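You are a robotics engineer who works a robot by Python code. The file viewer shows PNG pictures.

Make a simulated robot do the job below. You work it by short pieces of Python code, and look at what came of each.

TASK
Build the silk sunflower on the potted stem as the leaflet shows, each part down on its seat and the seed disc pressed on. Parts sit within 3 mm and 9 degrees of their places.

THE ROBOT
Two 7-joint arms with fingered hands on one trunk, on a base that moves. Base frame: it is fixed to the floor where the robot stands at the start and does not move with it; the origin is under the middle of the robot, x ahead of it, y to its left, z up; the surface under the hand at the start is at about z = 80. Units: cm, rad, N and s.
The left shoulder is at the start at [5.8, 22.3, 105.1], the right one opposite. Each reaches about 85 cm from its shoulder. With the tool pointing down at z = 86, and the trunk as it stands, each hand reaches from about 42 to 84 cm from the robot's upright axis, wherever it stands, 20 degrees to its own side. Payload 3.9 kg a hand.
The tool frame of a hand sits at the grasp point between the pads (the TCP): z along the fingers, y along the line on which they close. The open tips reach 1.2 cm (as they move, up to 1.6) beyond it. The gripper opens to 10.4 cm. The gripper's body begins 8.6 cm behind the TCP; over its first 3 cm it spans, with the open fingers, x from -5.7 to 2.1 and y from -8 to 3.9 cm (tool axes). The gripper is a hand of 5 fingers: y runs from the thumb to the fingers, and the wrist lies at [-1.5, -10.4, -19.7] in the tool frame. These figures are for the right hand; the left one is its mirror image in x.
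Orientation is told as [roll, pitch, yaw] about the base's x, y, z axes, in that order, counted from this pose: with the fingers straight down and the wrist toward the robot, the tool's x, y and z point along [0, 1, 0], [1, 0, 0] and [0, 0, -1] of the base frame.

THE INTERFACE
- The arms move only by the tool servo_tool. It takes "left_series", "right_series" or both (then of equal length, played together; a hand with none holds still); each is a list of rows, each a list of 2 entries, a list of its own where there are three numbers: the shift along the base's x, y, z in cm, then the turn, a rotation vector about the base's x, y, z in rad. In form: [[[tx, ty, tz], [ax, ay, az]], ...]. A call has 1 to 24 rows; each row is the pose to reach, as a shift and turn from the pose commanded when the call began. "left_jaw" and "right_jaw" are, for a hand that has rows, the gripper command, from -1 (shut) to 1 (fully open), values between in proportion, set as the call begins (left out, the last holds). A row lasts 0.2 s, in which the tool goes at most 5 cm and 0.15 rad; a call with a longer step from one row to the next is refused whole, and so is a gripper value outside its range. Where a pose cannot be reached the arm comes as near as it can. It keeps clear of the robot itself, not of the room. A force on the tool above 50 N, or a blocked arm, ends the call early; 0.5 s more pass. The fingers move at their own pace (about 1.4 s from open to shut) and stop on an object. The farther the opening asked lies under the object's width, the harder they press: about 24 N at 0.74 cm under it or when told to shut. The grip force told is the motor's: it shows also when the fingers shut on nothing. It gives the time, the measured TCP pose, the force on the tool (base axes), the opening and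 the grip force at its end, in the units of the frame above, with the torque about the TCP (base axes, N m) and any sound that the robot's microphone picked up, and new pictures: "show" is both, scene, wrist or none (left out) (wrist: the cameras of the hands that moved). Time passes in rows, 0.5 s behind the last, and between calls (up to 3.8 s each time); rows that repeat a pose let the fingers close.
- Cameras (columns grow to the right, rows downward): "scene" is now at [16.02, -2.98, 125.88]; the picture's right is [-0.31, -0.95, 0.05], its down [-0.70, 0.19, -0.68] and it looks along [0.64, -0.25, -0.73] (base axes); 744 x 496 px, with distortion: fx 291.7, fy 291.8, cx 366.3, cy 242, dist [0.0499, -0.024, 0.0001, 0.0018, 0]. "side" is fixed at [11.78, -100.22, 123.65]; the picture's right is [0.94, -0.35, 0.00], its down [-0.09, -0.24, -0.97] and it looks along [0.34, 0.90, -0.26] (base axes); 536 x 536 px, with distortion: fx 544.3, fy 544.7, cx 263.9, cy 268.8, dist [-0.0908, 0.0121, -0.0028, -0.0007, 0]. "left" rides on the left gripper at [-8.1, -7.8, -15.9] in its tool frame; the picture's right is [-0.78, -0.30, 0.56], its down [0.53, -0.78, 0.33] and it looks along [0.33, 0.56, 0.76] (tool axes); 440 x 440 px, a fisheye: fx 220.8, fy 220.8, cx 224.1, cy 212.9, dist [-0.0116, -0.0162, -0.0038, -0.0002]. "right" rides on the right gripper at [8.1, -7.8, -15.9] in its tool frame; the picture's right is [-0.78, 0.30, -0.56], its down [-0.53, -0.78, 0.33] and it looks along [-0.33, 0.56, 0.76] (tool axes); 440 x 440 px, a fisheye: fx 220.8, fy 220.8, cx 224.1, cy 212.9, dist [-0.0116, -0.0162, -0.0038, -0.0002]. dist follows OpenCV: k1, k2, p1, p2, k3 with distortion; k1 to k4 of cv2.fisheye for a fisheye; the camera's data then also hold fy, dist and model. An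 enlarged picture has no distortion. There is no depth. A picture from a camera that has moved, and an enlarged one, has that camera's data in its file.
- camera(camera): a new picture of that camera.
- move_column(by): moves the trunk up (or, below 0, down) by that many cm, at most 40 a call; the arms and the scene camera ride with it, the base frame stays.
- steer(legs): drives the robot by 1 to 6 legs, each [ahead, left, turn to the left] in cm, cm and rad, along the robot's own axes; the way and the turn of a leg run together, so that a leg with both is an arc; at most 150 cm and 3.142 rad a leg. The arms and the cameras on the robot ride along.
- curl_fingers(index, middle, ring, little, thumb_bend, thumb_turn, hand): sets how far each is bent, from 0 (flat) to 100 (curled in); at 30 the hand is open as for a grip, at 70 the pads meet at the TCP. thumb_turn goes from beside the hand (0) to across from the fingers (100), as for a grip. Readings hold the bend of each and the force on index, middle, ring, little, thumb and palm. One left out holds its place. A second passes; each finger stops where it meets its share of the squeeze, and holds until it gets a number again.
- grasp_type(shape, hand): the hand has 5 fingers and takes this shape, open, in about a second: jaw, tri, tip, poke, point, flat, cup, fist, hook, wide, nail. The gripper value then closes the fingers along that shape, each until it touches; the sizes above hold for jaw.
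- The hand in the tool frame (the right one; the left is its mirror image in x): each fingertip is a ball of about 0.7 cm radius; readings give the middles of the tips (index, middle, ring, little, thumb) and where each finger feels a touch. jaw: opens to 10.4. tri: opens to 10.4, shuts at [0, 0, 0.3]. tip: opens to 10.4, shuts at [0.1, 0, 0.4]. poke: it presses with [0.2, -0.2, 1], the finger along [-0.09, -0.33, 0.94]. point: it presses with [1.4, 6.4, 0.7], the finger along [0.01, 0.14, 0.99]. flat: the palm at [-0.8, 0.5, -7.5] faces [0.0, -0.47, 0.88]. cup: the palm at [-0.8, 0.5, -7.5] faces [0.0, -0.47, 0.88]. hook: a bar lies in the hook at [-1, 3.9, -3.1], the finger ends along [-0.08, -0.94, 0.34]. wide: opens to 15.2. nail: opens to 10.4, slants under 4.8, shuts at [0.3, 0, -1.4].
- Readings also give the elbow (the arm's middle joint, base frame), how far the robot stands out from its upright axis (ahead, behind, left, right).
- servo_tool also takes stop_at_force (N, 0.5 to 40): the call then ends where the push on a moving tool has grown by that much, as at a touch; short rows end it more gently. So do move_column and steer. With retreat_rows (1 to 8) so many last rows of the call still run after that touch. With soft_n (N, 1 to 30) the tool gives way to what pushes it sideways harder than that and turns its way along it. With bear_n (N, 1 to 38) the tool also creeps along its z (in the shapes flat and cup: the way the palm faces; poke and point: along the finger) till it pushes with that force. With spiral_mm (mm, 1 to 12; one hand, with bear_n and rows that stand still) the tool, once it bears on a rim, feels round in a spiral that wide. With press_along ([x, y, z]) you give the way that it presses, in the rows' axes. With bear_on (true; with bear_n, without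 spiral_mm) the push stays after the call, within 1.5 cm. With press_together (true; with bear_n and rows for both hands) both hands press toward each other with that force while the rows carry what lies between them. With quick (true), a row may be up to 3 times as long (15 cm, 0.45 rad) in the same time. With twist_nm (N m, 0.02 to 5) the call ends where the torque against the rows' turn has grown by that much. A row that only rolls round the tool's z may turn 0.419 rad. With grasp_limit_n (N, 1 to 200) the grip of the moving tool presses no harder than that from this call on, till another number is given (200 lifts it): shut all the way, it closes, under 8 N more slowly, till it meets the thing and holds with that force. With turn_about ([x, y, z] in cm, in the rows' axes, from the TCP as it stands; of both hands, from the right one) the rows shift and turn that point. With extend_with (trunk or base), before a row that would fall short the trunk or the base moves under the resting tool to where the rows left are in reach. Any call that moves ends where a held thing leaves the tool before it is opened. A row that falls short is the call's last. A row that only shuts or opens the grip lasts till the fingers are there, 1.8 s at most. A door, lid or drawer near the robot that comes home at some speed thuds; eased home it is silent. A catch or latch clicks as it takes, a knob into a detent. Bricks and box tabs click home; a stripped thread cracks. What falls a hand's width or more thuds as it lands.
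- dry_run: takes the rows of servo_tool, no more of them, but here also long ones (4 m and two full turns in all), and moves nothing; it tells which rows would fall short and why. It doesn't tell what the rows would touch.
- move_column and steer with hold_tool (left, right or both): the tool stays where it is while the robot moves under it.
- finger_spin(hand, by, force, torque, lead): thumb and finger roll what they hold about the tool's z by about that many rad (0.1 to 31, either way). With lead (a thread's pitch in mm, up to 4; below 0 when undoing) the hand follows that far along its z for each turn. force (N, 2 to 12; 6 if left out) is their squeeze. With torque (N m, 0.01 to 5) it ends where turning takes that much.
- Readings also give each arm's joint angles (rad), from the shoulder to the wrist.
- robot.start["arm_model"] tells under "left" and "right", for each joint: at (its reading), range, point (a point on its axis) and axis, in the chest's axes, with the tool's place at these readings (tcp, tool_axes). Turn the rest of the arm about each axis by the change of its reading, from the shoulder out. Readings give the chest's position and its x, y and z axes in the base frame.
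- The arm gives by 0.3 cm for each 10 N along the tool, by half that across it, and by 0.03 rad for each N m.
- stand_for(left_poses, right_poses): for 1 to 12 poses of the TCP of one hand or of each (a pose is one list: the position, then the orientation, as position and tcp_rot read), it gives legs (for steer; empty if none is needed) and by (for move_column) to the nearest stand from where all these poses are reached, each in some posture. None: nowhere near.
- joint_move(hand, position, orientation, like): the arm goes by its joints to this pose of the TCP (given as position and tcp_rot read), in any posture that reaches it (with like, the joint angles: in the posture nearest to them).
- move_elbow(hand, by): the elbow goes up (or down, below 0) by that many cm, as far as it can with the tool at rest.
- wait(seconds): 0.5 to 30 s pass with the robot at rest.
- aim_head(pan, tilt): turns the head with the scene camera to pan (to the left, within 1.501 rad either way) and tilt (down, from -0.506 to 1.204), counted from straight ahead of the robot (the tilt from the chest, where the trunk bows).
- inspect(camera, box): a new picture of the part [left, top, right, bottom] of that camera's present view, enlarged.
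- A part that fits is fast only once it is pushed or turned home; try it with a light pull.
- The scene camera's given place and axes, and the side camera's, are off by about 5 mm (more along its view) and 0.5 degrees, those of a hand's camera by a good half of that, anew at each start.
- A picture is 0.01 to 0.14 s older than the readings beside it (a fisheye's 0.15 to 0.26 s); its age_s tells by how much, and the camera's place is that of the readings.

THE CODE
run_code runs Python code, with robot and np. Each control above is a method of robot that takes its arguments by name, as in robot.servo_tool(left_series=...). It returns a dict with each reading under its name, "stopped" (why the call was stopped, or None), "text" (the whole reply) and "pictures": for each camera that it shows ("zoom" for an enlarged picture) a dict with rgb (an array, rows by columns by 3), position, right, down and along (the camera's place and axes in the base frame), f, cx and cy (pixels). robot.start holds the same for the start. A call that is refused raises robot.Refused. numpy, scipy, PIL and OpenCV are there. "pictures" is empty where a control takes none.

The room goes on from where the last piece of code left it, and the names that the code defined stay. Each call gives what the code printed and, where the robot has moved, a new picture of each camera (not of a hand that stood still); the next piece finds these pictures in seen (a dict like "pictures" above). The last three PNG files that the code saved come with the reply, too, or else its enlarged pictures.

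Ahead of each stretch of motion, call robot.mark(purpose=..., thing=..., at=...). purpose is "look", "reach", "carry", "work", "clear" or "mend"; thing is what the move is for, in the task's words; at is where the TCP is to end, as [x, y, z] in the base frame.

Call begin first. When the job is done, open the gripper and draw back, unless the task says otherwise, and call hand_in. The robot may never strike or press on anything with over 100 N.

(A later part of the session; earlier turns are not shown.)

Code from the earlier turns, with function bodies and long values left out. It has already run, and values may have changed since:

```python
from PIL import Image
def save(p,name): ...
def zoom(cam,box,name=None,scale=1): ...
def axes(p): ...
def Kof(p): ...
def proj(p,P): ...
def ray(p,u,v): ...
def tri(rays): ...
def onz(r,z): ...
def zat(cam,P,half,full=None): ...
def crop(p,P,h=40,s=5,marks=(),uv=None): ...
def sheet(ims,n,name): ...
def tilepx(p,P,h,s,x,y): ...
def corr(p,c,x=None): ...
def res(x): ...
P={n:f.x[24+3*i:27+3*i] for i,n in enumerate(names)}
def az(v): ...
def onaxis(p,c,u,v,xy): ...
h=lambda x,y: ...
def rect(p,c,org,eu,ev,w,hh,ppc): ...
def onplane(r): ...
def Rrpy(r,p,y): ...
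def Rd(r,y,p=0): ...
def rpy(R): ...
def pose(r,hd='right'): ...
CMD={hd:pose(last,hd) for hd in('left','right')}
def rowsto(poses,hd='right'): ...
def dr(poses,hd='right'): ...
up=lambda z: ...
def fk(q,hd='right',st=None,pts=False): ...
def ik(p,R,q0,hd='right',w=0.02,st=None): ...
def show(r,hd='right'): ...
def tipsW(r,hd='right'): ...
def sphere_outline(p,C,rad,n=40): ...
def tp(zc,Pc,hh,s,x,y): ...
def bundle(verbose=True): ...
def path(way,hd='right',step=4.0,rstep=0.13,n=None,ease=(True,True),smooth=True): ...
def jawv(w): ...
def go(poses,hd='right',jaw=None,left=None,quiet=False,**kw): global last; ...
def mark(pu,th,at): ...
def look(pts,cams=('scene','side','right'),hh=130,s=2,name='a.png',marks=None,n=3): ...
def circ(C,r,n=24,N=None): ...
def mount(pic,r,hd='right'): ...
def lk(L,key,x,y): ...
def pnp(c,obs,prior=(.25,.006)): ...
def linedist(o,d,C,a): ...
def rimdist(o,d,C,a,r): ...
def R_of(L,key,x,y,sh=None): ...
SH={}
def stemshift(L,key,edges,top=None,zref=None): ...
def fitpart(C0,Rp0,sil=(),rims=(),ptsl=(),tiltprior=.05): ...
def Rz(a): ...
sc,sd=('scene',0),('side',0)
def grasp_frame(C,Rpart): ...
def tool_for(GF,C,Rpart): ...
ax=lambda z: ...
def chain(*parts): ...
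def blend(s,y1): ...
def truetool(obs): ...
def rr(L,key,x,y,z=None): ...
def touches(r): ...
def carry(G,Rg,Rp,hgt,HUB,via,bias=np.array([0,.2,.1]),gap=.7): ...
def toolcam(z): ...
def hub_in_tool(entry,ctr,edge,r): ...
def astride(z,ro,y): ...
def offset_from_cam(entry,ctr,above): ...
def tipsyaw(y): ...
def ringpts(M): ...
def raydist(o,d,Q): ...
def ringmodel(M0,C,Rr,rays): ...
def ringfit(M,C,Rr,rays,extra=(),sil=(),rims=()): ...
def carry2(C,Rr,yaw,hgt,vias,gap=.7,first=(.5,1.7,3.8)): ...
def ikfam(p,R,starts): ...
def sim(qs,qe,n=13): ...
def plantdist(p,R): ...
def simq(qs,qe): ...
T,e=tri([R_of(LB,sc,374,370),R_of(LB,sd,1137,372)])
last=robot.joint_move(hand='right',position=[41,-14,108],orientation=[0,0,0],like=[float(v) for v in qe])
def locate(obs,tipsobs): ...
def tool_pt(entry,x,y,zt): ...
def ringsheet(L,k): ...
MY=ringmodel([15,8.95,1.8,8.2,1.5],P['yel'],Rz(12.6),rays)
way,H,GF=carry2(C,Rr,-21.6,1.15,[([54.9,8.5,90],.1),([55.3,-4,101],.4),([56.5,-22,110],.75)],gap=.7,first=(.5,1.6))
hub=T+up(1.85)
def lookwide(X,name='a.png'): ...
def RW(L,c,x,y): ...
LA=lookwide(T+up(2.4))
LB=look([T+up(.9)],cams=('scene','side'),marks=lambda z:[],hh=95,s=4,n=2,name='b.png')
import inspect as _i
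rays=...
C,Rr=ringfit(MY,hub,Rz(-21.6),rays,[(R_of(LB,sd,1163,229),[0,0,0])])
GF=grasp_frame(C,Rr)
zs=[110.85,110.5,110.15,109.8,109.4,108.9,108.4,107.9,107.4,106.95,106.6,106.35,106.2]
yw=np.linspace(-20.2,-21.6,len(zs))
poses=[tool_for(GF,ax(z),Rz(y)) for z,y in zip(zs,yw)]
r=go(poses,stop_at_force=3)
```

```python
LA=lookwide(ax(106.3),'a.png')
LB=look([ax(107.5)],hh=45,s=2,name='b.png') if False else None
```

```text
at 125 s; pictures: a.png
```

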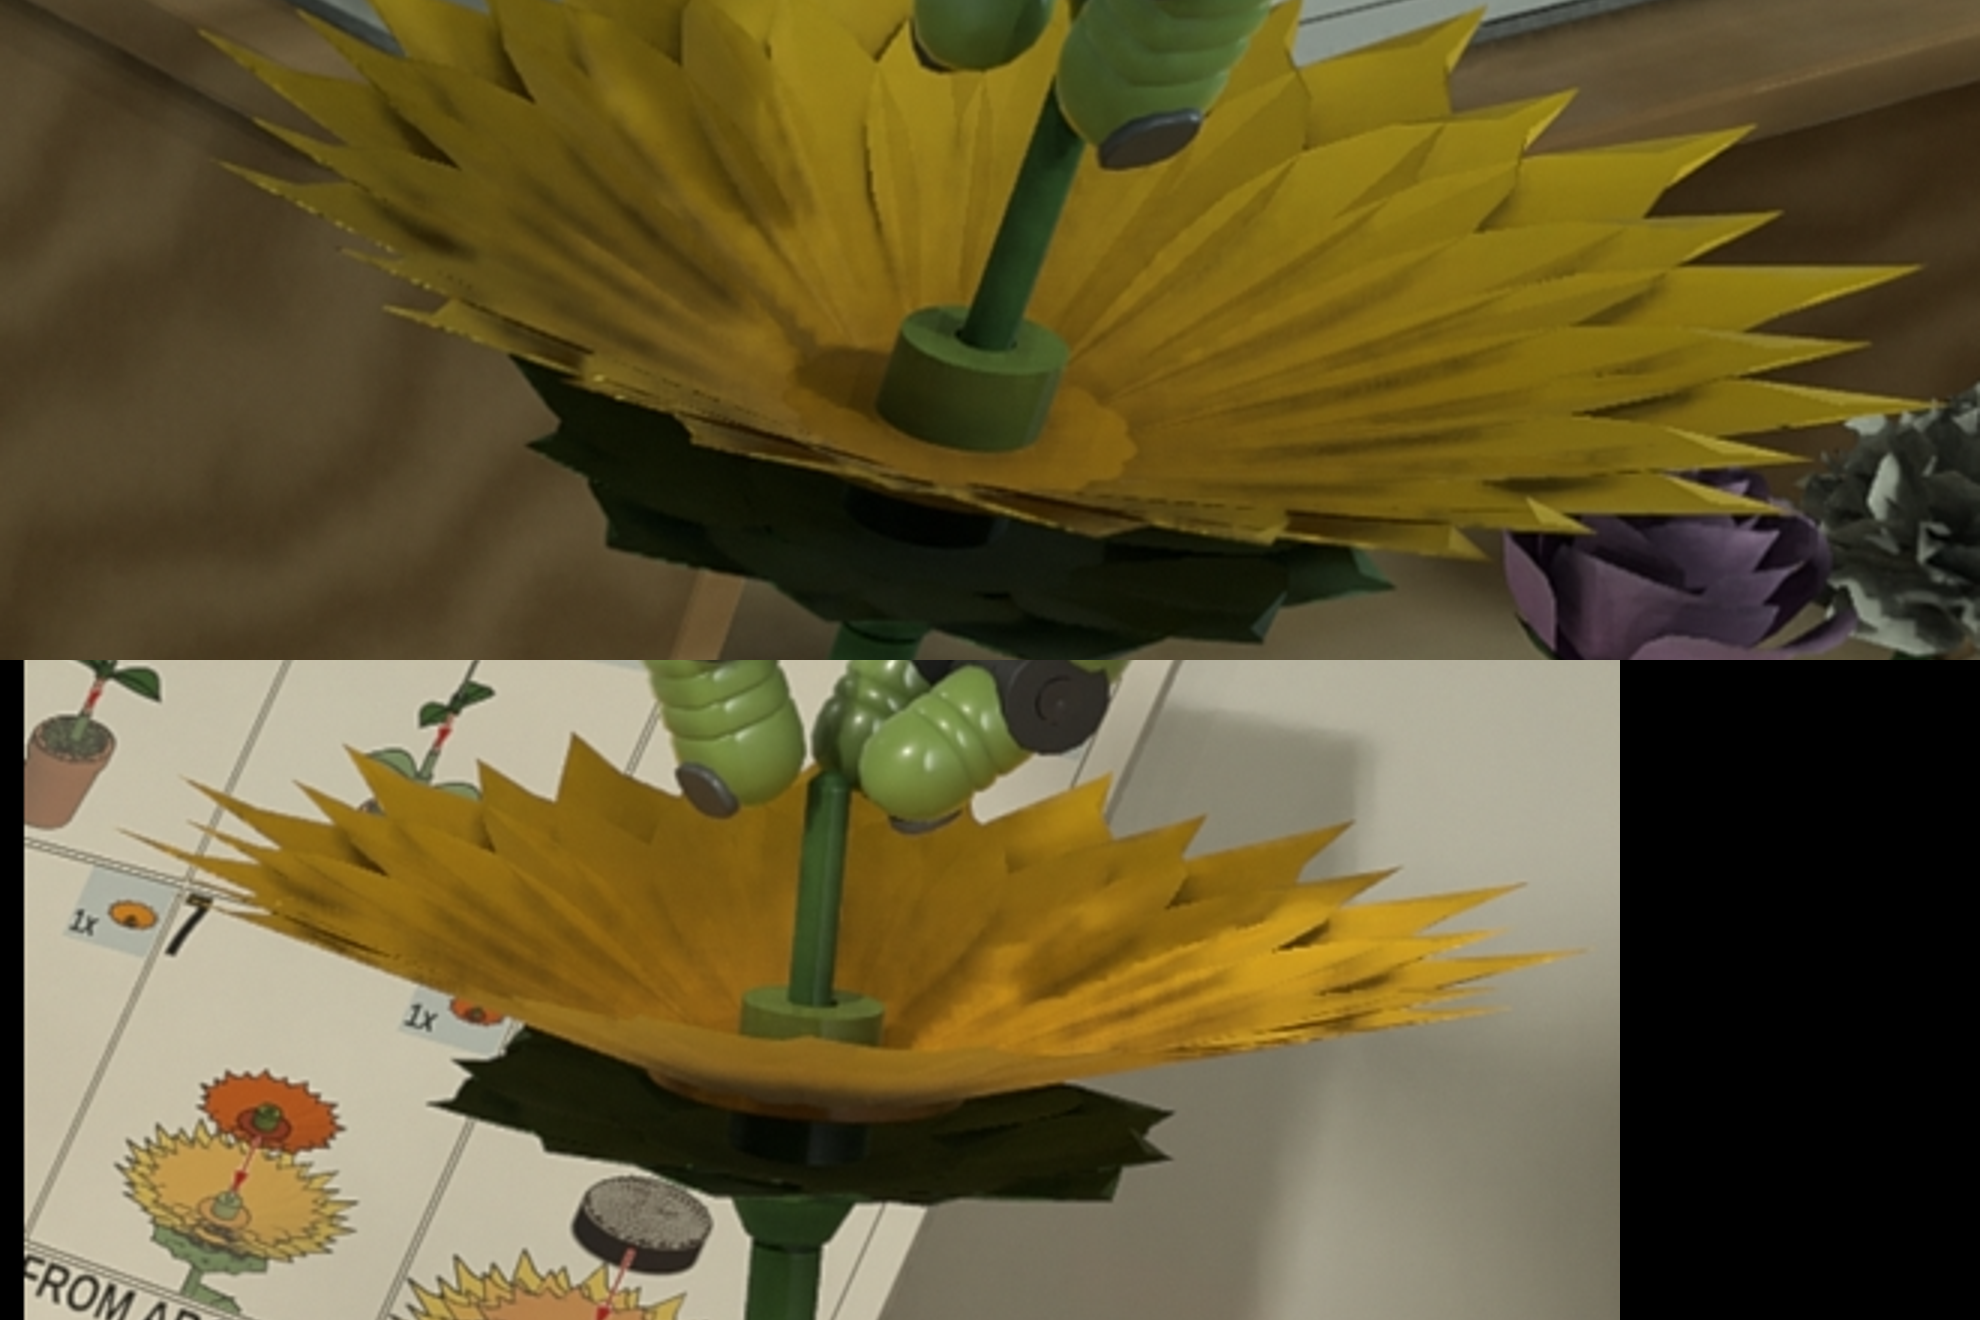

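```python
rays=[RW(LA,'scene',x,y) for x,y in [(200,31),(252,118),(214,162),(385,308),(1484,8),(1577,91),(1756,126),(1782,212),(1925,266),(1869,344),(1943,405),(1806,459),(1780,511)]]
rays+=[RW(LA,'side',x,y) for x,y in [(573,732),(347,744),(478,760),(187,779),(298,783),(118,829),(1111,772),(1204,816),(1353,822),(1399,868),(1526,884),(1587,951),(1506,931)]]
for y0 in (-21.6,-15,-28):
    C,Rr=ringfit(MY,ax(106.3),Rz(y0),rays,[(RW(LA,'side',812,1000),[0,0,0]),(RW(LA,'scene',986,338),[0,0,0])])
    print(C-ax(C[2]))
```

```text
res [-0.01  0.   -0.03 -0.02 -0.01 -0.02 -0.    0.01 -0.02 -0.02 -0.   -0.03  0.02  0.01  0.02 -0.    0.   -0.   -0.01 -0.   -0.01 -0.02 -0.01 -0.01
 -0.01 -0.   -0.01 -0.   -0.    0.    0.01 -0.    0.03  0.01 -0.01  0.04  0.06 -0.03  0.16  0.01 -0.01 -0.01 -0.   -0.01 -0.05 -0.    0.   -0.01
 -0.04  0.   -0.09 -0.03  0.01 -0.06 -0.02  0.   -0.05  0.01 -0.01  0.01  0.    0.01  0.03  0.    0.01  0.02  0.01  0.    0.03 -0.    0.01  0.04
 -0.01  0.03  0.08 -0.01  0.04  0.08  0.03 -0.02  0.01 -0.03 -0.03  0.  ]
top [ 58.256 -44.011 106.163] axis [0.011 0.    1.   ] tilt deg 0.6037032824894832 yaw -21.48162811419146
[6, 7, 8, 10, 26, 25, 24, 23, 22, 21, 20, 19, 18, 8, 10, 9, 12, 11, 14, 4, 3, 2, 1, 0, 28, 29]
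[ 0.016 -0.024  0.   ]
res [-0.01  0.   -0.03 -0.02 -0.01 -0.02 -0.    0.01 -0.02 -0.02 -0.   -0.03  0.02  0.01  0.02 -0.    0.   -0.   -0.01 -0.   -0.01 -0.02 -0.01 -0.01
 -0.01 -0.   -0.01 -0.   -0.    0.    0.01 -0.    0.03  0.01 -0.01  0.04  0.06 -0.03  0.16  0.01 -0.01 -0.01 -0.   -0.01 -0.05 -0.    0.   -0.01
 -0.04  0.   -0.09 -0.03  0.01 -0.06 -0.02  0.   -0.05  0.01 -0.01  0.01  0.    0.01  0.03  0.    0.01  0.02  0.01  0.    0.03 -0.    0.01  0.04
 -0.01  0.03  0.08 -0.01  0.04  0.08  0.03 -0.02  0.01 -0.03 -0.03  0.  ]
top [ 58.256 -44.011 106.163] axis [0.011 0.    1.   ] tilt deg 0.6037032846103731 yaw -21.481628259515755
[6, 7, 8, 10, 26, 25, 24, 23, 22, 21, 20, 19, 18, 8, 10, 9, 12, 11, 14, 4, 3, 2, 1, 0, 28, 29]
[ 0.016 -0.024  0.   ]
res [-0.01  0.   -0.03 -0.02 -0.01 -0.02 -0.    0.01 -0.02 -0.02 -0.   -0.03  0.02  0.01  0.02 -0.    0.   -0.   -0.01 -0.   -0.01 -0.02 -0.01 -0.01
 -0.01 -0.   -0.01 -0.   -0.    0.    0.01 -0.    0.03  0.01 -0.01  0.04  0.06 -0.03  0.16  0.01 -0.01 -0.01 -0.   -0.01 -0.05 -0.    0.   -0.01
 -0.04  0.   -0.09 -0.03  0.01 -0.06 -0.02  0.   -0.05  0.01 -0.01  0.01  0.    0.01  0.03  0.    0.01  0.02  0.01  0.    0.03 -0.    0.01  0.04
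 -0.01  0.03  0.08 -0.01  0.04  0.08  0.03 -0.02  0.01 -0.03 -0.03  0.  ]
top [ 58.256 -44.011 106.163] axis [0.011 0.    1.   ] tilt deg 0.6037032974522321 yaw -21.481628187862075
[6, 7, 8, 10, 26, 25, 24, 23, 22, 21, 20, 19, 18, 8, 10, 9, 12, 11, 14, 4, 3, 2, 1, 0, 28, 29]
[ 0.016 -0.024  0.   ]
at 125 s; pictures: none, as the robot has not moved
```

```python
SH.clear()
LAm=lookwide(P['amb'],'a.png')
print(P['amb'],P['org'])
```

```text
[60.408 -7.995 82.23 ] [38.004  9.998 82.208]
at 125 s; pictures: a.png
```

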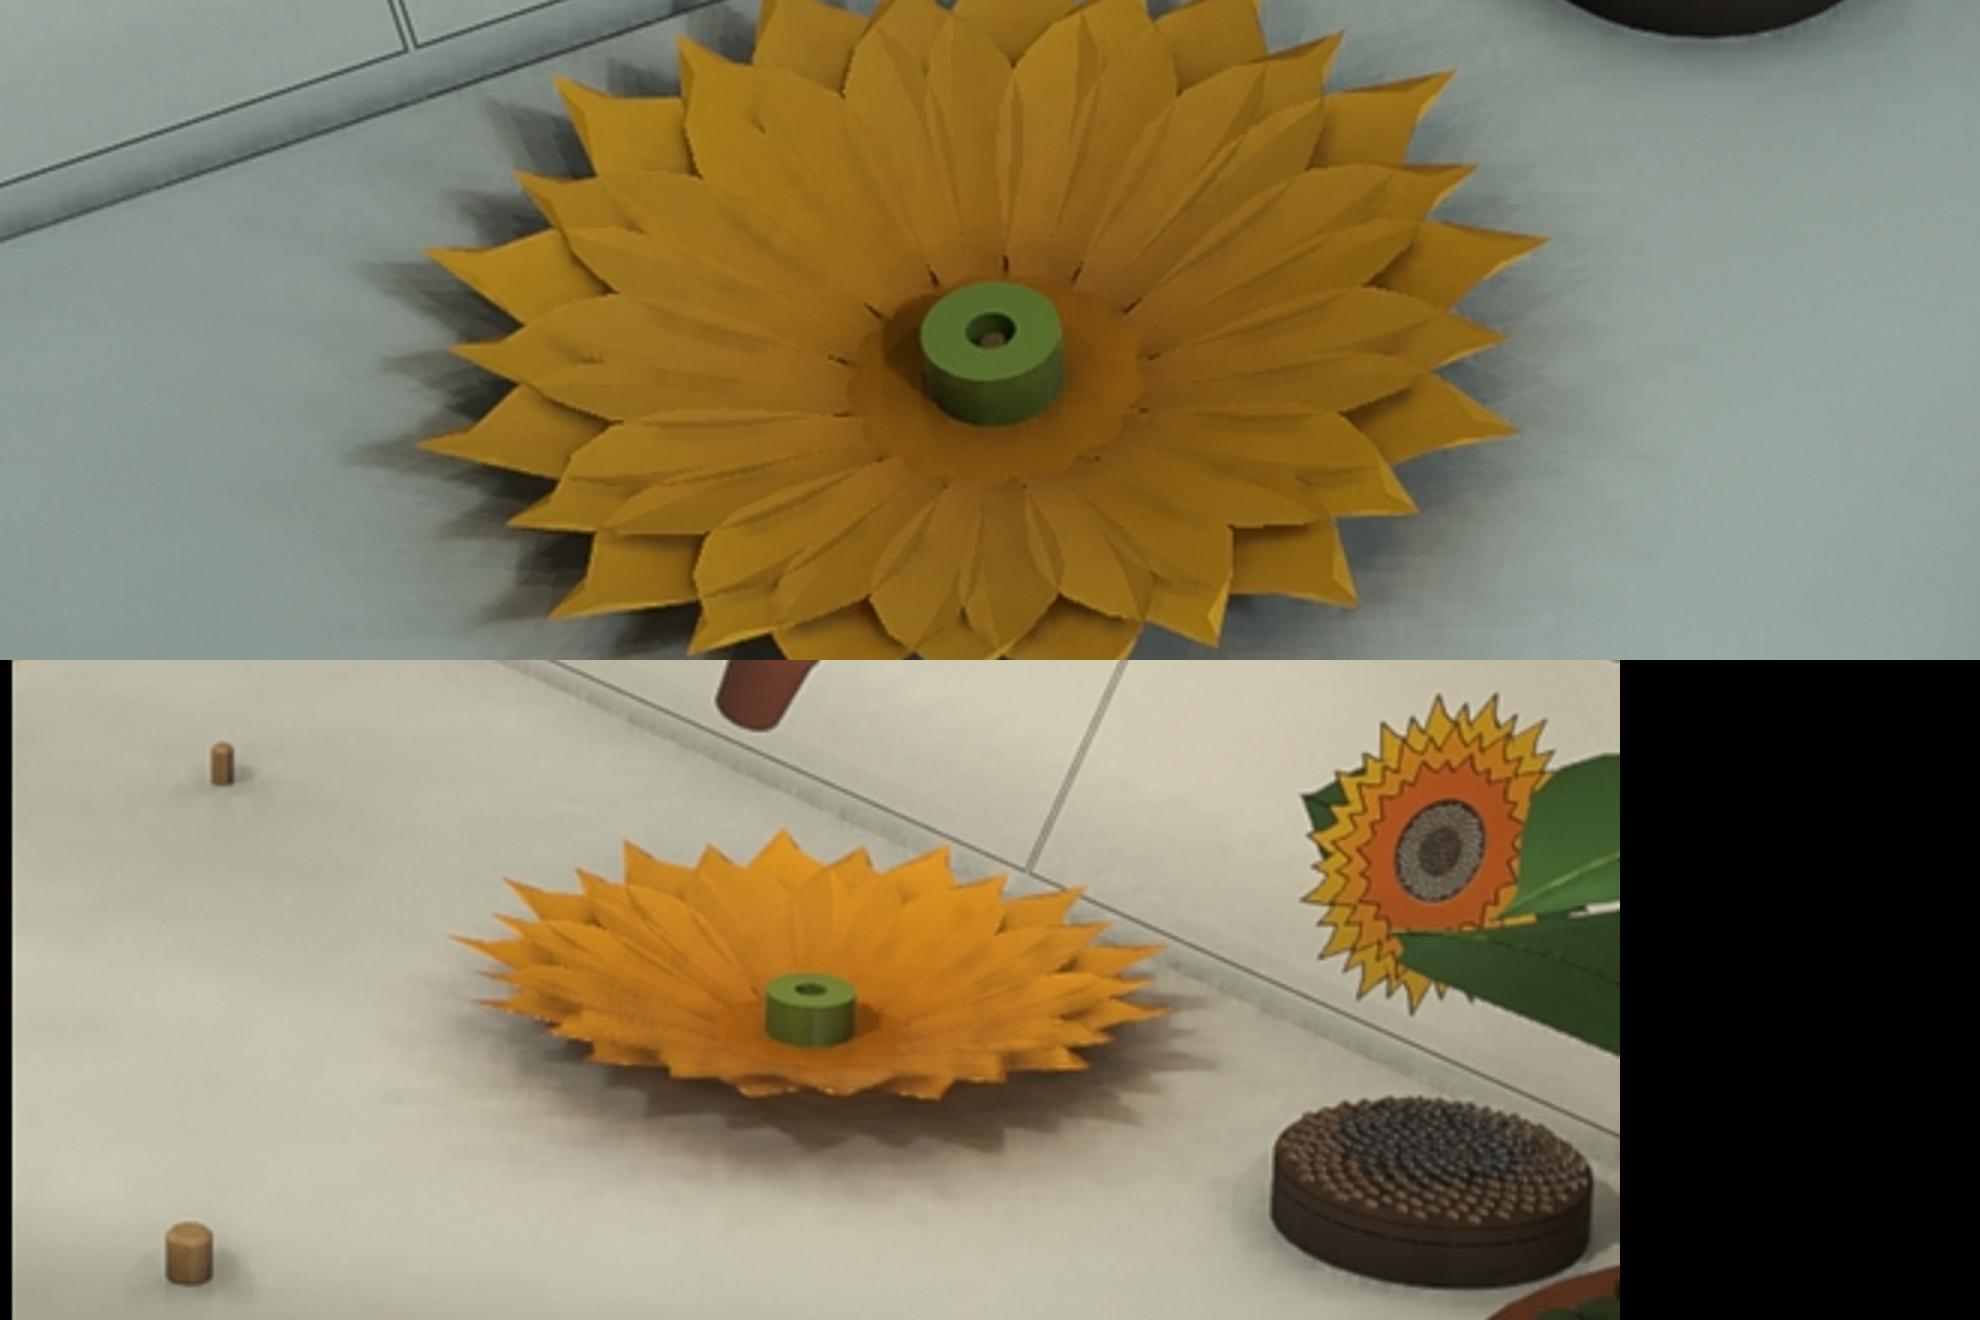

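```python
r1=RW(LAm,'scene',991,330); r2=RW(LAm,'side',811,989)
print(tri([r1,r2]))
rays=[RW(LAm,'scene',x,y) for x,y in [(678,34),(553,75),(513,170),(424,250),(446,349),(417,447),(506,526),(548,619),(690,654),(1343,31),(1455,70),(1478,164),(1552,238),(1506,338),(1521,432),(1418,513),(1359,607),(1217,648)]]
rays+=[RW(LAm,'side',x,y) for x,y in [(784,828),(709,843),(625,839),(577,868),(504,878),(492,913),(450,936),(476,972),(471,1002),(866,847),(948,845),(1006,874),(1087,885),(1108,923),(1170,945),(1150,981),(1168,1011)]]
MA=ringmodel([13,7.1,0.95,6.6,0.8],P['amb'],Rz(12.6),rays)
print(MA)
```

```text
(array([60.416, -7.992, 82.252]), [0.007, 0.007])
model [13.     7.315  0.72   6.764  0.62 ] -0.04358646038872111 [0.006 0.003 0.   ] res [0.04 0.04 0.06 0.01 0.05 0.01 0.04 0.02 0.01 0.02 0.02 0.03 0.05 0.02 0.04 0.02 0.03 0.03 0.02 0.02 0.02 0.03 0.02 0.03 0.08 0.02 0.04 0.06 0.02
 0.04 0.03 0.13 0.04 0.13 0.16]
[13, np.float64(7.315083563081682), np.float64(0.7201309133166583), np.float64(6.7635718444589115), np.float64(0.6197560310221003)]
at 125 s; pictures: none, as the robot has not moved
```

```python
LOr=lookwide(P['org'],'a.png')
```

```text
at 125 s; pictures: a.png
```

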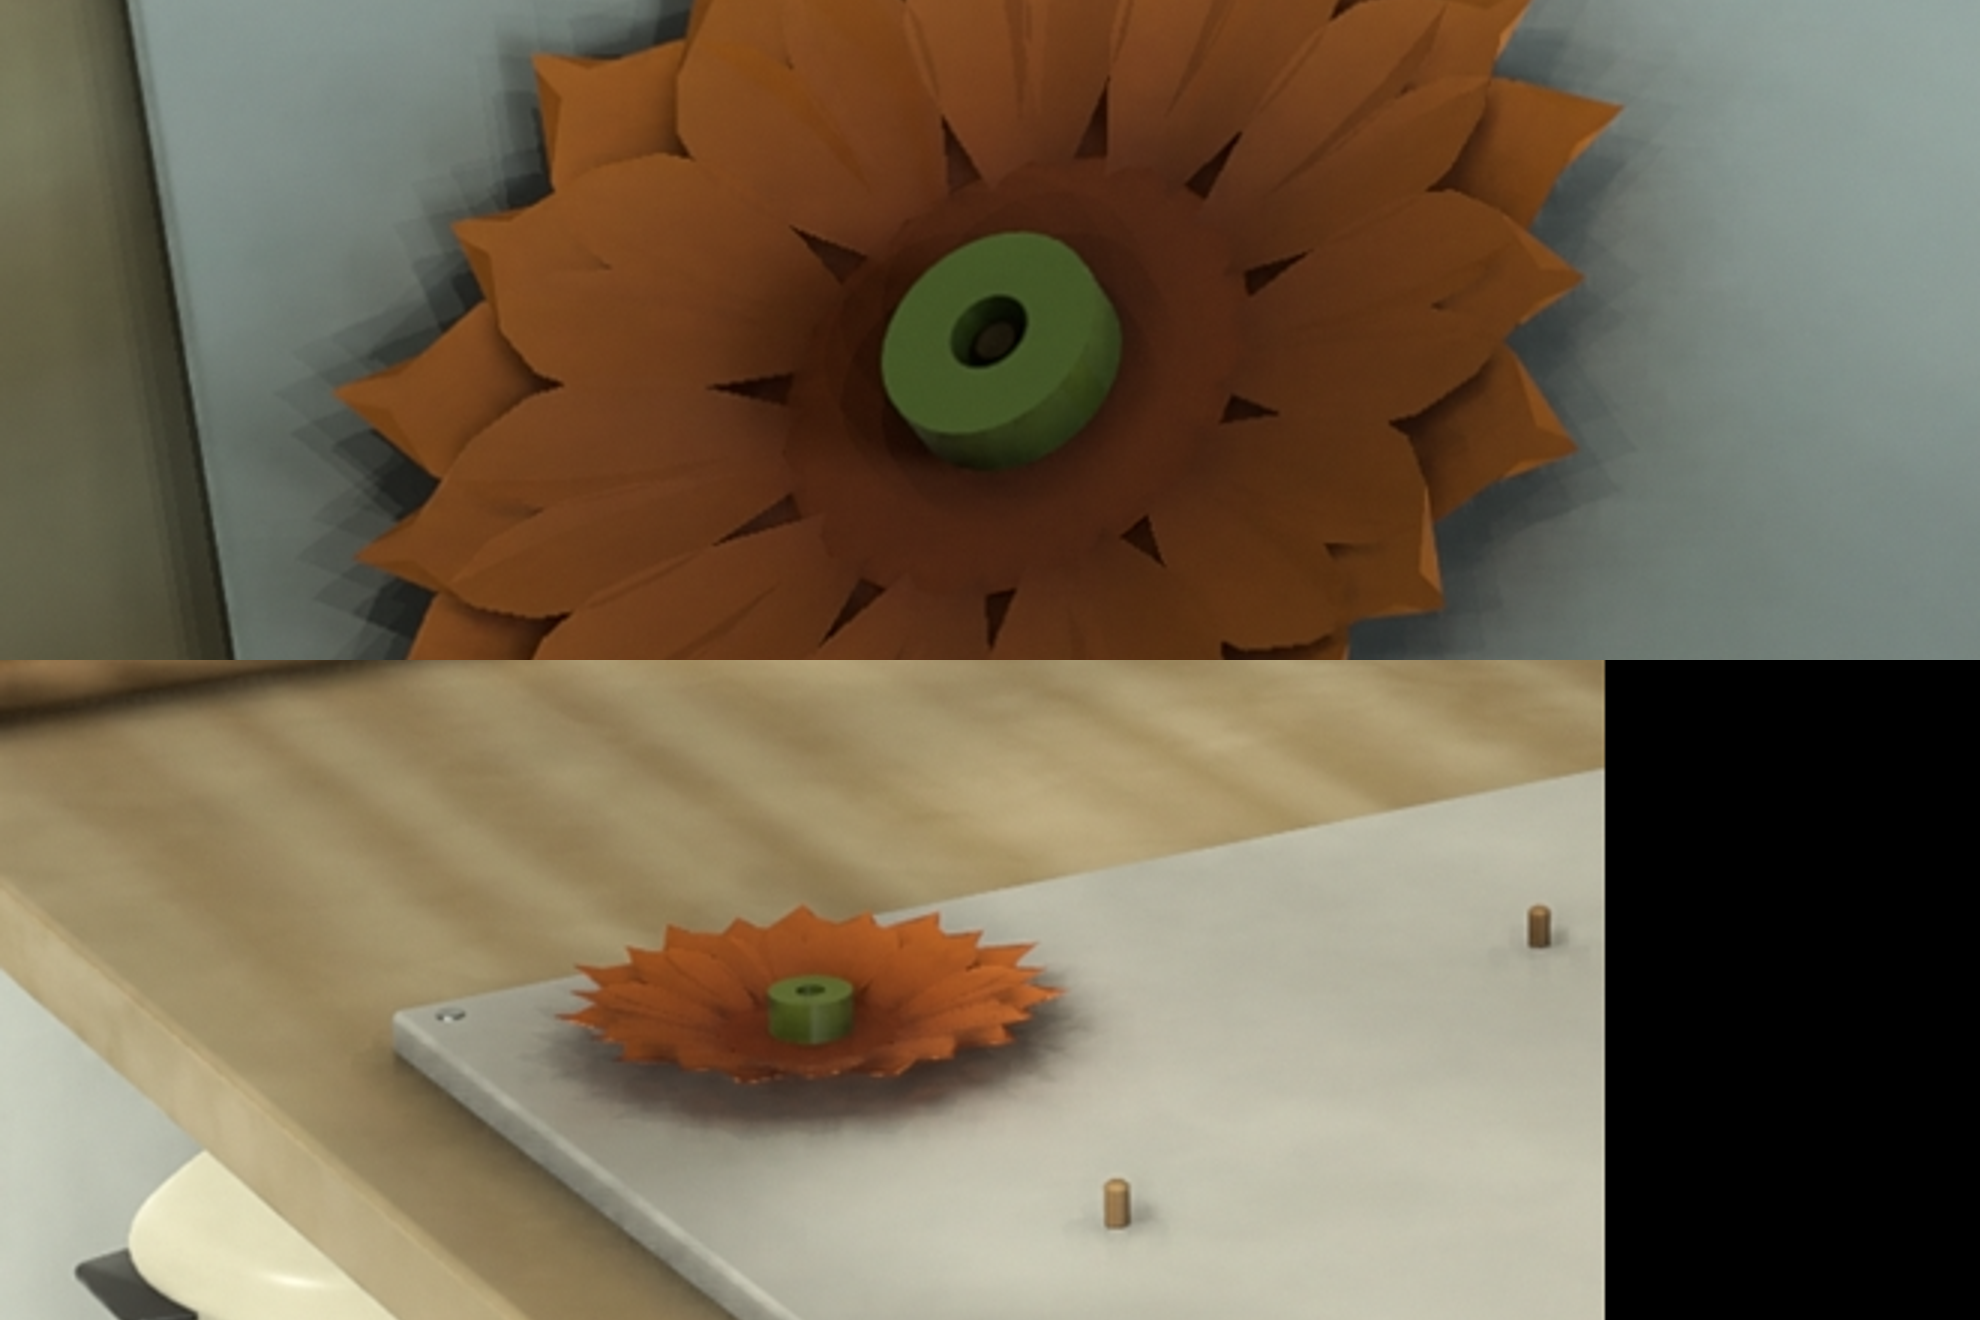

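```python
print(tri([RW(LOr,'scene',989,330),RW(LOr,'side',810,990)]))
rays=[RW(LOr,'scene',x,y) for x,y in [(533,54),(452,224),(333,392),(355,558),(1624,106),(1586,277),(1578,449),(1445,608)]]
rays+=[RW(LOr,'side',x,y) for x,y in [(805,905),(738,917),(666,924),(625,947),(576,966),(571,991),(555,1016),(872,912),(940,912),(982,931),(1039,942),(1044,968),(1064,993)]]
MO=ringmodel([11,5.4,0.35,5.0,0.3],P['org'],Rz(12.6),rays)
print(MO)
import dis
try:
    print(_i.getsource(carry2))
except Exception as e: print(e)
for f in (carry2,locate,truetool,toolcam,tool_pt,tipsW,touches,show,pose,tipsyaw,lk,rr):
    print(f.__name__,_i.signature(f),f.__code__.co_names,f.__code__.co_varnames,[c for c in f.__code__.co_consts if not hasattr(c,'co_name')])
```

```text
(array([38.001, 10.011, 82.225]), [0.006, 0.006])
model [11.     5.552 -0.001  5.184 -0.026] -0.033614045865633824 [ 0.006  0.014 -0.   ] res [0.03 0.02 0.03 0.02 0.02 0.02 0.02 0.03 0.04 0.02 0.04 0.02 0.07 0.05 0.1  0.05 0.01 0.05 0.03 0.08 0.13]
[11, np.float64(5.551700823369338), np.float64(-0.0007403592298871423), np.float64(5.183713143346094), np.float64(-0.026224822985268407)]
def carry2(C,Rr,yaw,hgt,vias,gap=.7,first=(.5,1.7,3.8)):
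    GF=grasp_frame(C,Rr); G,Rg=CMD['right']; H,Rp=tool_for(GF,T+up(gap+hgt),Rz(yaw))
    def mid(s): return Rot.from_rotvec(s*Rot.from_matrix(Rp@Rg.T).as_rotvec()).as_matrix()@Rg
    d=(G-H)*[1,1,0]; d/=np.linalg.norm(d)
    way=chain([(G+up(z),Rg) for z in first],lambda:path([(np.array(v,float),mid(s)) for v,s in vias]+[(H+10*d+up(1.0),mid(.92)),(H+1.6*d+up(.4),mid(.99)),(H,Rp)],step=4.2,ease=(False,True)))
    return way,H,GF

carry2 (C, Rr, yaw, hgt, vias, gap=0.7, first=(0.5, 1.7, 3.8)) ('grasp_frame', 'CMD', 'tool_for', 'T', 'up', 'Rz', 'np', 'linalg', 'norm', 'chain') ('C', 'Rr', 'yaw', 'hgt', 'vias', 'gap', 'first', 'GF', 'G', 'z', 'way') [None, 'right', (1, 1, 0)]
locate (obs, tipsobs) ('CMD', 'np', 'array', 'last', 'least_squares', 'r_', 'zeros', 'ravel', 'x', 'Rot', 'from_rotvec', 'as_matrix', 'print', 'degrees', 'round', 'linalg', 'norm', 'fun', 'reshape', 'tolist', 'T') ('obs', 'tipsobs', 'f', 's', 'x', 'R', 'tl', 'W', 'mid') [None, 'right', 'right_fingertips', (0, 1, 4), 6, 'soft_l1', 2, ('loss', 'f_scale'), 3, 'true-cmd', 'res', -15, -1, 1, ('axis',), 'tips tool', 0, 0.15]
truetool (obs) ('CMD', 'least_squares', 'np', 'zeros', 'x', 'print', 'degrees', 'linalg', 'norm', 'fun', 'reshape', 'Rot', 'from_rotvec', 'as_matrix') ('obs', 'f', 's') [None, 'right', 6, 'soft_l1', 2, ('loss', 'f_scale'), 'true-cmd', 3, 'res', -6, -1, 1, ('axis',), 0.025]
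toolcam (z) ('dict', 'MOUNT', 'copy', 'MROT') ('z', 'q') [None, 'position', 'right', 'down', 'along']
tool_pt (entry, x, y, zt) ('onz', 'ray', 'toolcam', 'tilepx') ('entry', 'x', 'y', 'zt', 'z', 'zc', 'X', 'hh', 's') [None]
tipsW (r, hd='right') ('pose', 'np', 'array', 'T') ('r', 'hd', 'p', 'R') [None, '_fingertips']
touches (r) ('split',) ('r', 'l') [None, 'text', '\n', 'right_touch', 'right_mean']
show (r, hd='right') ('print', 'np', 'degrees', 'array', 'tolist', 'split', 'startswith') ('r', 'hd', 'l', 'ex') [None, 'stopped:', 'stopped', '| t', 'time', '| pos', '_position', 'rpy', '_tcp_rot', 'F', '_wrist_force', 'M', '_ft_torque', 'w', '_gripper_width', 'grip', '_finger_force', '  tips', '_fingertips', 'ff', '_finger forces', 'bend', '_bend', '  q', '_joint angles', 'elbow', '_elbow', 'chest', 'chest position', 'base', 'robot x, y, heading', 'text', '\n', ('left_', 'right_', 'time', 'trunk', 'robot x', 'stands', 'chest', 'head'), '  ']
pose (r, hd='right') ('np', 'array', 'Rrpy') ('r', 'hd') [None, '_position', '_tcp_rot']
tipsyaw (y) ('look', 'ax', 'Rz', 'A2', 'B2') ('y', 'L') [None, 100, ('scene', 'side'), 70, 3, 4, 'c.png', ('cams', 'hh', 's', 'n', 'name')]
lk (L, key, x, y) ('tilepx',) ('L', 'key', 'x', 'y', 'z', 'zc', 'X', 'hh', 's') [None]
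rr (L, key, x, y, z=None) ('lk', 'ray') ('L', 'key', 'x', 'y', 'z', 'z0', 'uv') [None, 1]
at 125 s; pictures: none, as the robot has not moved
```

```python
P['amb']=np.array([60.41,-7.995,82.24])
p0,R0=CMD['right']
wayA=[(p0+up(.1),R0),(p0+up(.6),R0),(p0+up(1.6),R0),(p0+up(2.8),R0)]
Rg=Rd(0,10,-1.5); G=P['amb']+up(.3)-[.1,.1,0]
wayB=chain(wayA,lambda:path([(np.array([58.5,-40,113.3]),Rd(0,-13,-.5)),(np.array([58.8,-28,110.5]),Rd(0,-5,-1)),(np.array([59.6,-15,100]),Rd(0,4,-1.5)),(G+[-.2,-.8,7.5],Rd(0,9,-1.5)),(G+up(2.4),Rg)],step=4.8,ease=(False,True)))
t=robot.dry_run(right_series=rowsto(wayB))['text']; print(len(wayB),t)
for p,R in wayB: print(p,np.degrees(rpy(R)).round(1))
if t.startswith('every'):
    mark('reach','amber petal ring',G); go(wayB,jaw=jawv(2.4))
    print(tipsW(last)[[0,1,4]])
    LK=look([P['amb']+up(1.2)],cams=('scene','side','right','left'),marks=lambda z:[(proj(z,P['amb']),(255,0,0))],hh=165,s=2,n=2,name='b.png')
    pts=['amb','s4','s3','org']
    LK2=look([P[k] for k in pts],cams=('right',),hh=100,s=2,n=4,name='a.png')
```

```text
17 every row is in reach
right fingertips at the last pose, as now bent (base frame): [[61.0, -7.2, 84.6], [60.8, -8.9, 84.6], [59.3, -10.4, 90.6], [58.9, -11.5, 91.2], [59.1, -7.9, 84.7]]
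[ 58.33 -44.13 109.85] [0. 0. 0.]
[ 58.33 -44.13 110.35] [0. 0. 0.]
[ 58.33 -44.13 111.35] [0. 0. 0.]
[ 58.33 -44.13 112.55] [0. 0. 0.]
[ 58.391 -42.917 113.058] [-0.  -0.2 -7.2]
[ 58.509 -39.74  113.296] [  0.   -0.5 -13. ]
[ 58.617 -35.18  112.594] [  0.   -0.7 -10.5]
[ 58.718 -30.715 111.413] [ 0.  -0.9 -7. ]
[ 58.866 -26.395 109.797] [-0.  -1.1 -3.9]
[ 59.074 -22.503 107.329] [-0.  -1.3 -1.3]
[ 59.306 -19.015 104.311] [ 0.  -1.4  1.1]
[ 59.538 -15.836 100.968] [ 0.  -1.5  3.4]
[ 59.751 -12.892  97.415] [-0.  -1.5  5.6]
[ 59.947 -10.326  93.583] [-0.  -1.5  7.7]
[60.143 -8.717 89.276] [-0.  -1.5  9.2]
[60.259 -8.203 86.321] [-0.  -1.5  9.8]
[60.31  -8.095 84.94 ] [ 0.  -1.5 10. ]
stopped: None | t 130.1 | pos [60.24, -8.02, 85.02] rpy [-0.859 -1.49  -5.959] F [-0.4, -0.5, 0.9] M [0.0, -0.01, -0.02] w 2.33 grip 0.2
  tips [[0.91, 1.89, 0.4], [-0.81, 1.9, 0.42], [-2.48, -0.68, -5.56], [-3.73, -0.8, -6.22], [0.0, -1.93, 0.31]] ff [0.0, 0.1, 0.1, 0.0, 0.0, 0.1] bend [61.0, 61.0, 95.0, 96.0, 61.0, 100.0]
  q [1.852, 0.435, -1.854, 1.614, 1.004, -1.21, 1.456] elbow [34.98, -34.45, 111.19] chest [1.22, 0.06, 107.84] base [0.11, 0.06, -0.006]
   ["right joints allow a turn about the tool's z of: [1.92, -2.269]"]
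  meas-cmd [-0.07   0.075  0.08 ] [ -0.862  -0.02  -15.981]
[[62.341 -7.9   84.656]
 [61.706 -9.498 84.691]
 [58.457 -7.312 84.644]]
at 130 s; pictures: scene, right, side, b.png, a.png
```

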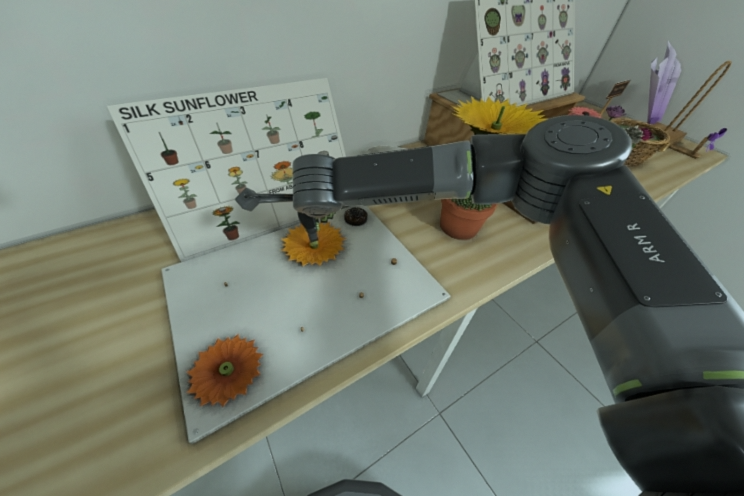

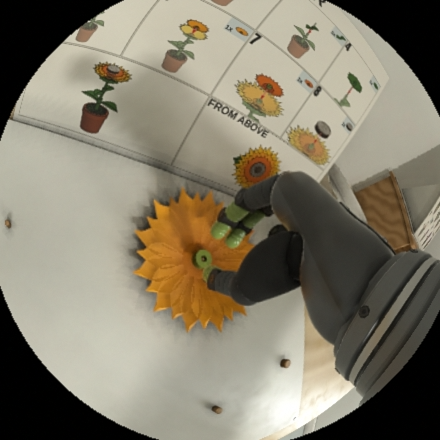

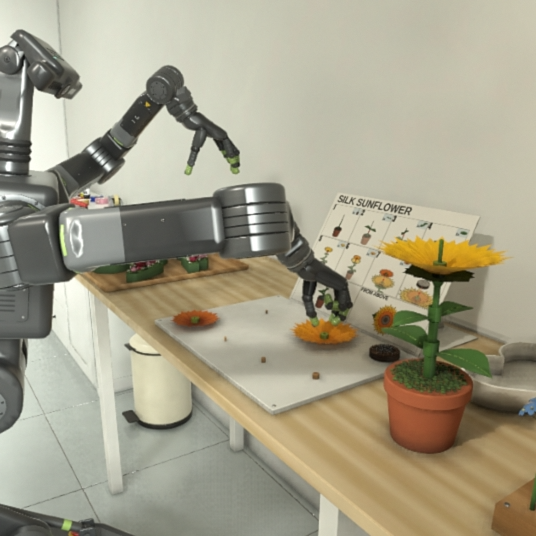

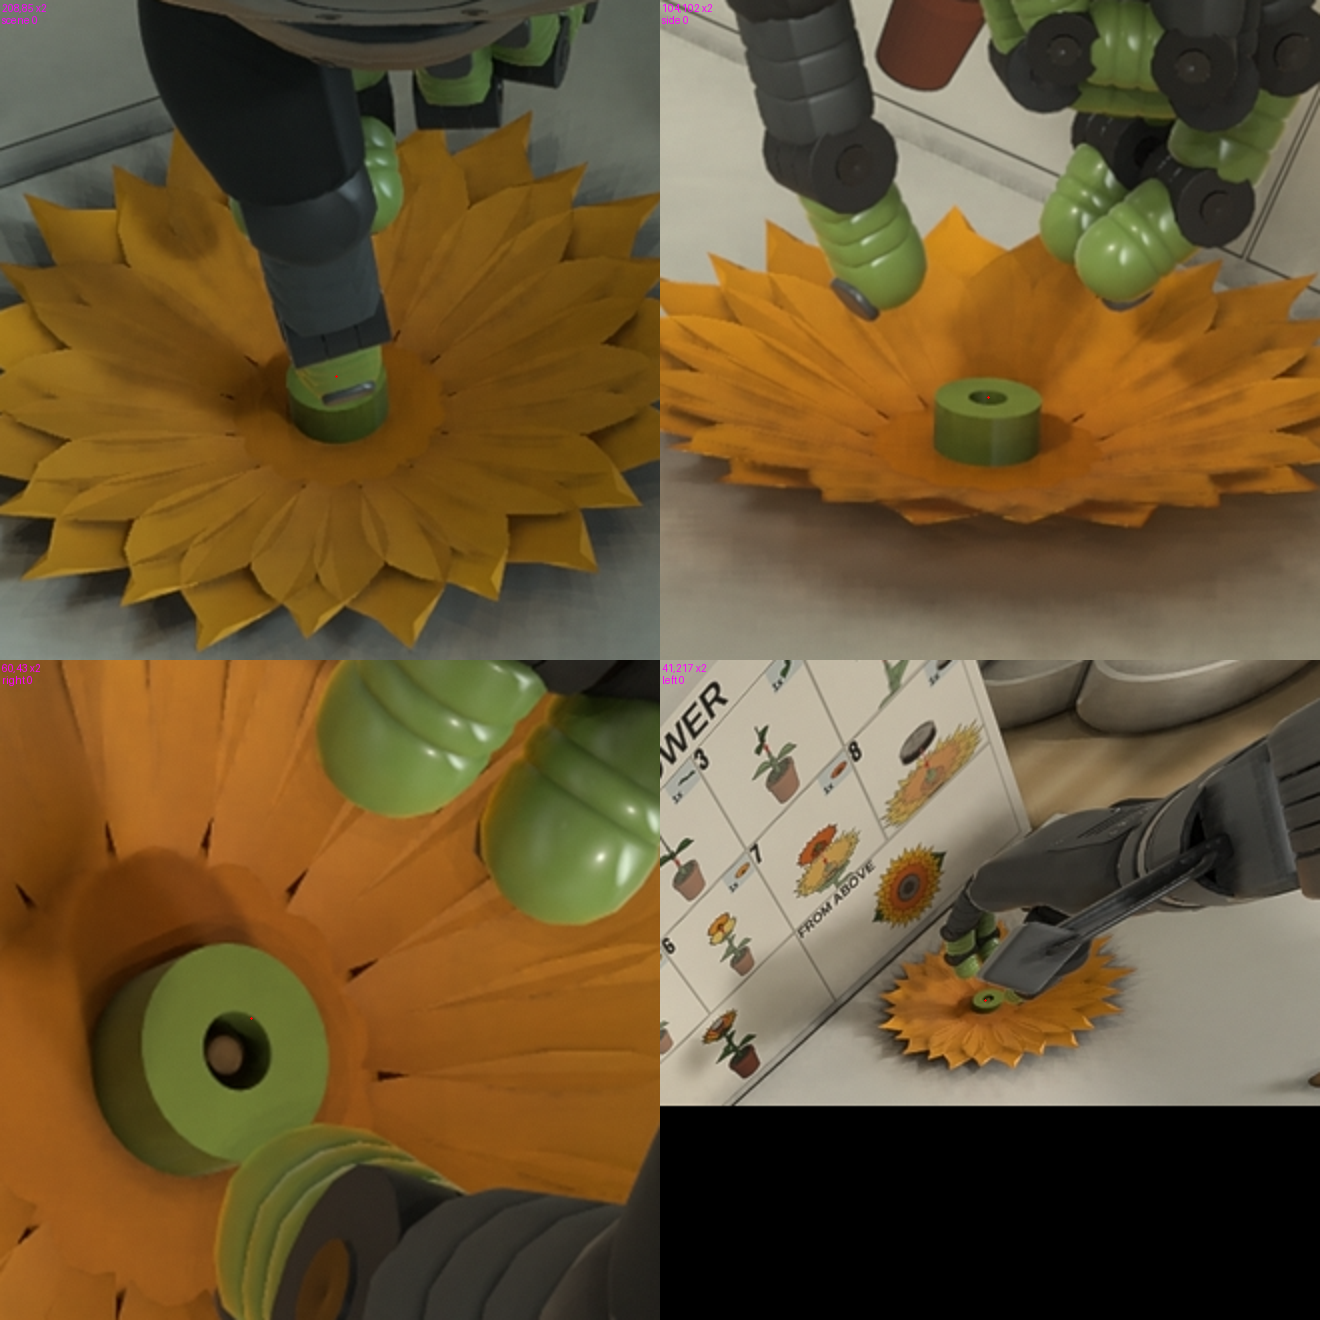

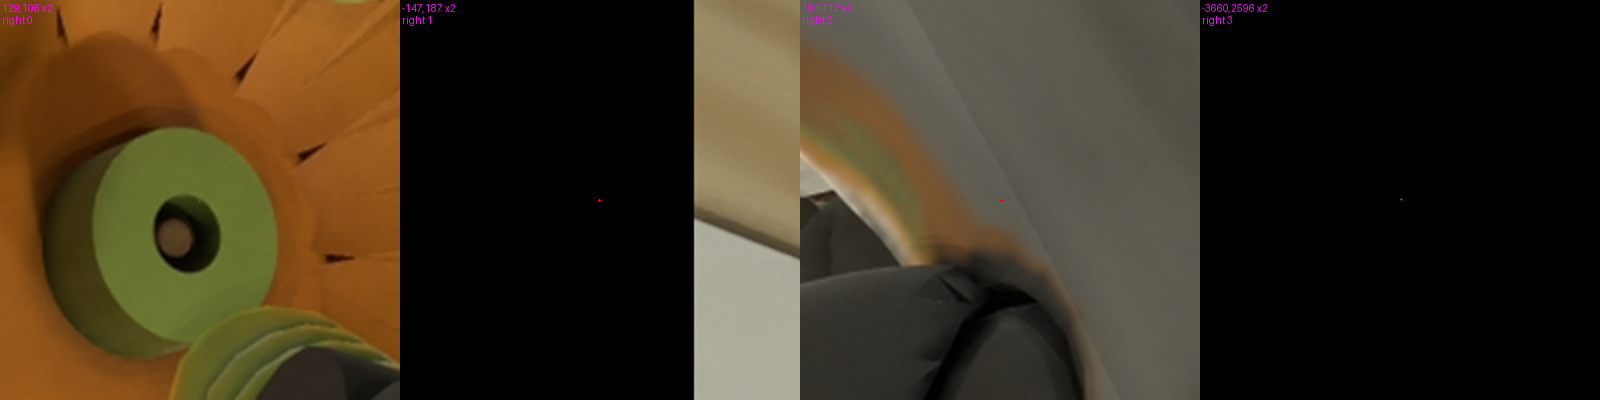

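```python
R0=np.array([[0.,1,0],[1,0,0],[0,0,-1]])
print(np.degrees(rpy(CMD['right'][1])),np.degrees(last['right_tcp_rot']),tipsW(last)[[0,1,4]])
to=[(0,'side',lk(LK,('side',0),1080,226)),(1,'side',lk(LK,('side',0),1118,262)),(2,'side',lk(LK,('side',0),886,268)),(0,'right',lk(LK,('right',0),396,738)),(1,'right',lk(LK,('right',0),565,843)),(2,'right',lk(LK,('right',0),320,1240)),(1,'scene',lk(LK,('scene',0),362,195))]
W,ctr=locate([(P['amb'],lk(LK,('right',0),237,1050))],to); print(W,'need',P['amb']-ctr)
```

```text
[-1.019 -1.728 -5.993] [-0.859 -1.49  -5.959] [[62.224 -7.318 84.656]
 [62.055 -9.03  84.662]
 [58.329 -7.825 84.66 ]]
true-cmd [0.146 0.073 0.371] [0.018 0.095 0.02 ] res [0.9 0.7 0.5 1.  0.7 0.5 1.1 1. ]
tips tool [[0.8804075531070115, 1.79393561110487, 0.5428522319943629], [-0.8434563395684094, 1.8214583471147523, 0.5440084346674549], [0.007873348026416744, -2.0200675832359405, 0.5290981918382831]]
[[62.346 -7.345 84.804]
 [62.193 -9.062 84.834]
 [58.463 -7.815 84.724]] need [-0.105  0.03  -2.536]
at 130 s; pictures: none, as the robot has not moved
```

```python
pa,Ra=CMD['right']; Rg=Rd(0,-6,-1.7); dG=P['amb']-ctr+up(-.1); G=pa+dG
go([(pa+dG*[1,1,.3],Rg),(pa+dG*[1,1,.62],Rg),(G+up(.5),Rg),(G+up(.2),Rg),(G,Rg)],jaw=jawv(2.05),stop_at_force=7); print(touches(last))
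LK=look([P['amb']],cams=('side','right'),marks=lambda z:[],hh=110,s=3,n=2,name='b.png')
```

```text
stopped: None | t 131.9 | pos [60.25, -7.98, 82.71] rpy [-0.057 -1.604 -6.073] F [-0.3, -1.1, 4.7] M [0.05, 0.08, 0.0] w 2.08 grip 0.0
  tips [[0.96, 1.67, 0.34], [-0.94, 1.7, 0.46], [-2.48, -0.68, -5.56], [-3.56, -0.82, -6.15], [0.01, -1.78, 0.29]] ff [0.4, 0.1, 0.1, 0.0, 4.5, 0.0] bend [62.0, 62.0, 95.0, 96.0, 62.0, 100.0]
  q [1.81, 0.435, -1.876, 1.613, 0.953, -1.169, 1.497] elbow [35.11, -34.35, 110.37] chest [1.09, 0.05, 107.98] base [0.11, 0.06, -0.006]
   ["right joints allow a turn about the tool's z of: [1.92, -2.269]"]
  meas-cmd [0.045 0.085 0.406] [-0.047  0.101 -0.075]
['right_touch: [-, -, -, -, [0.46, -2.03, 1.25]]']
at 132 s; pictures: scene, right, side, b.png
```

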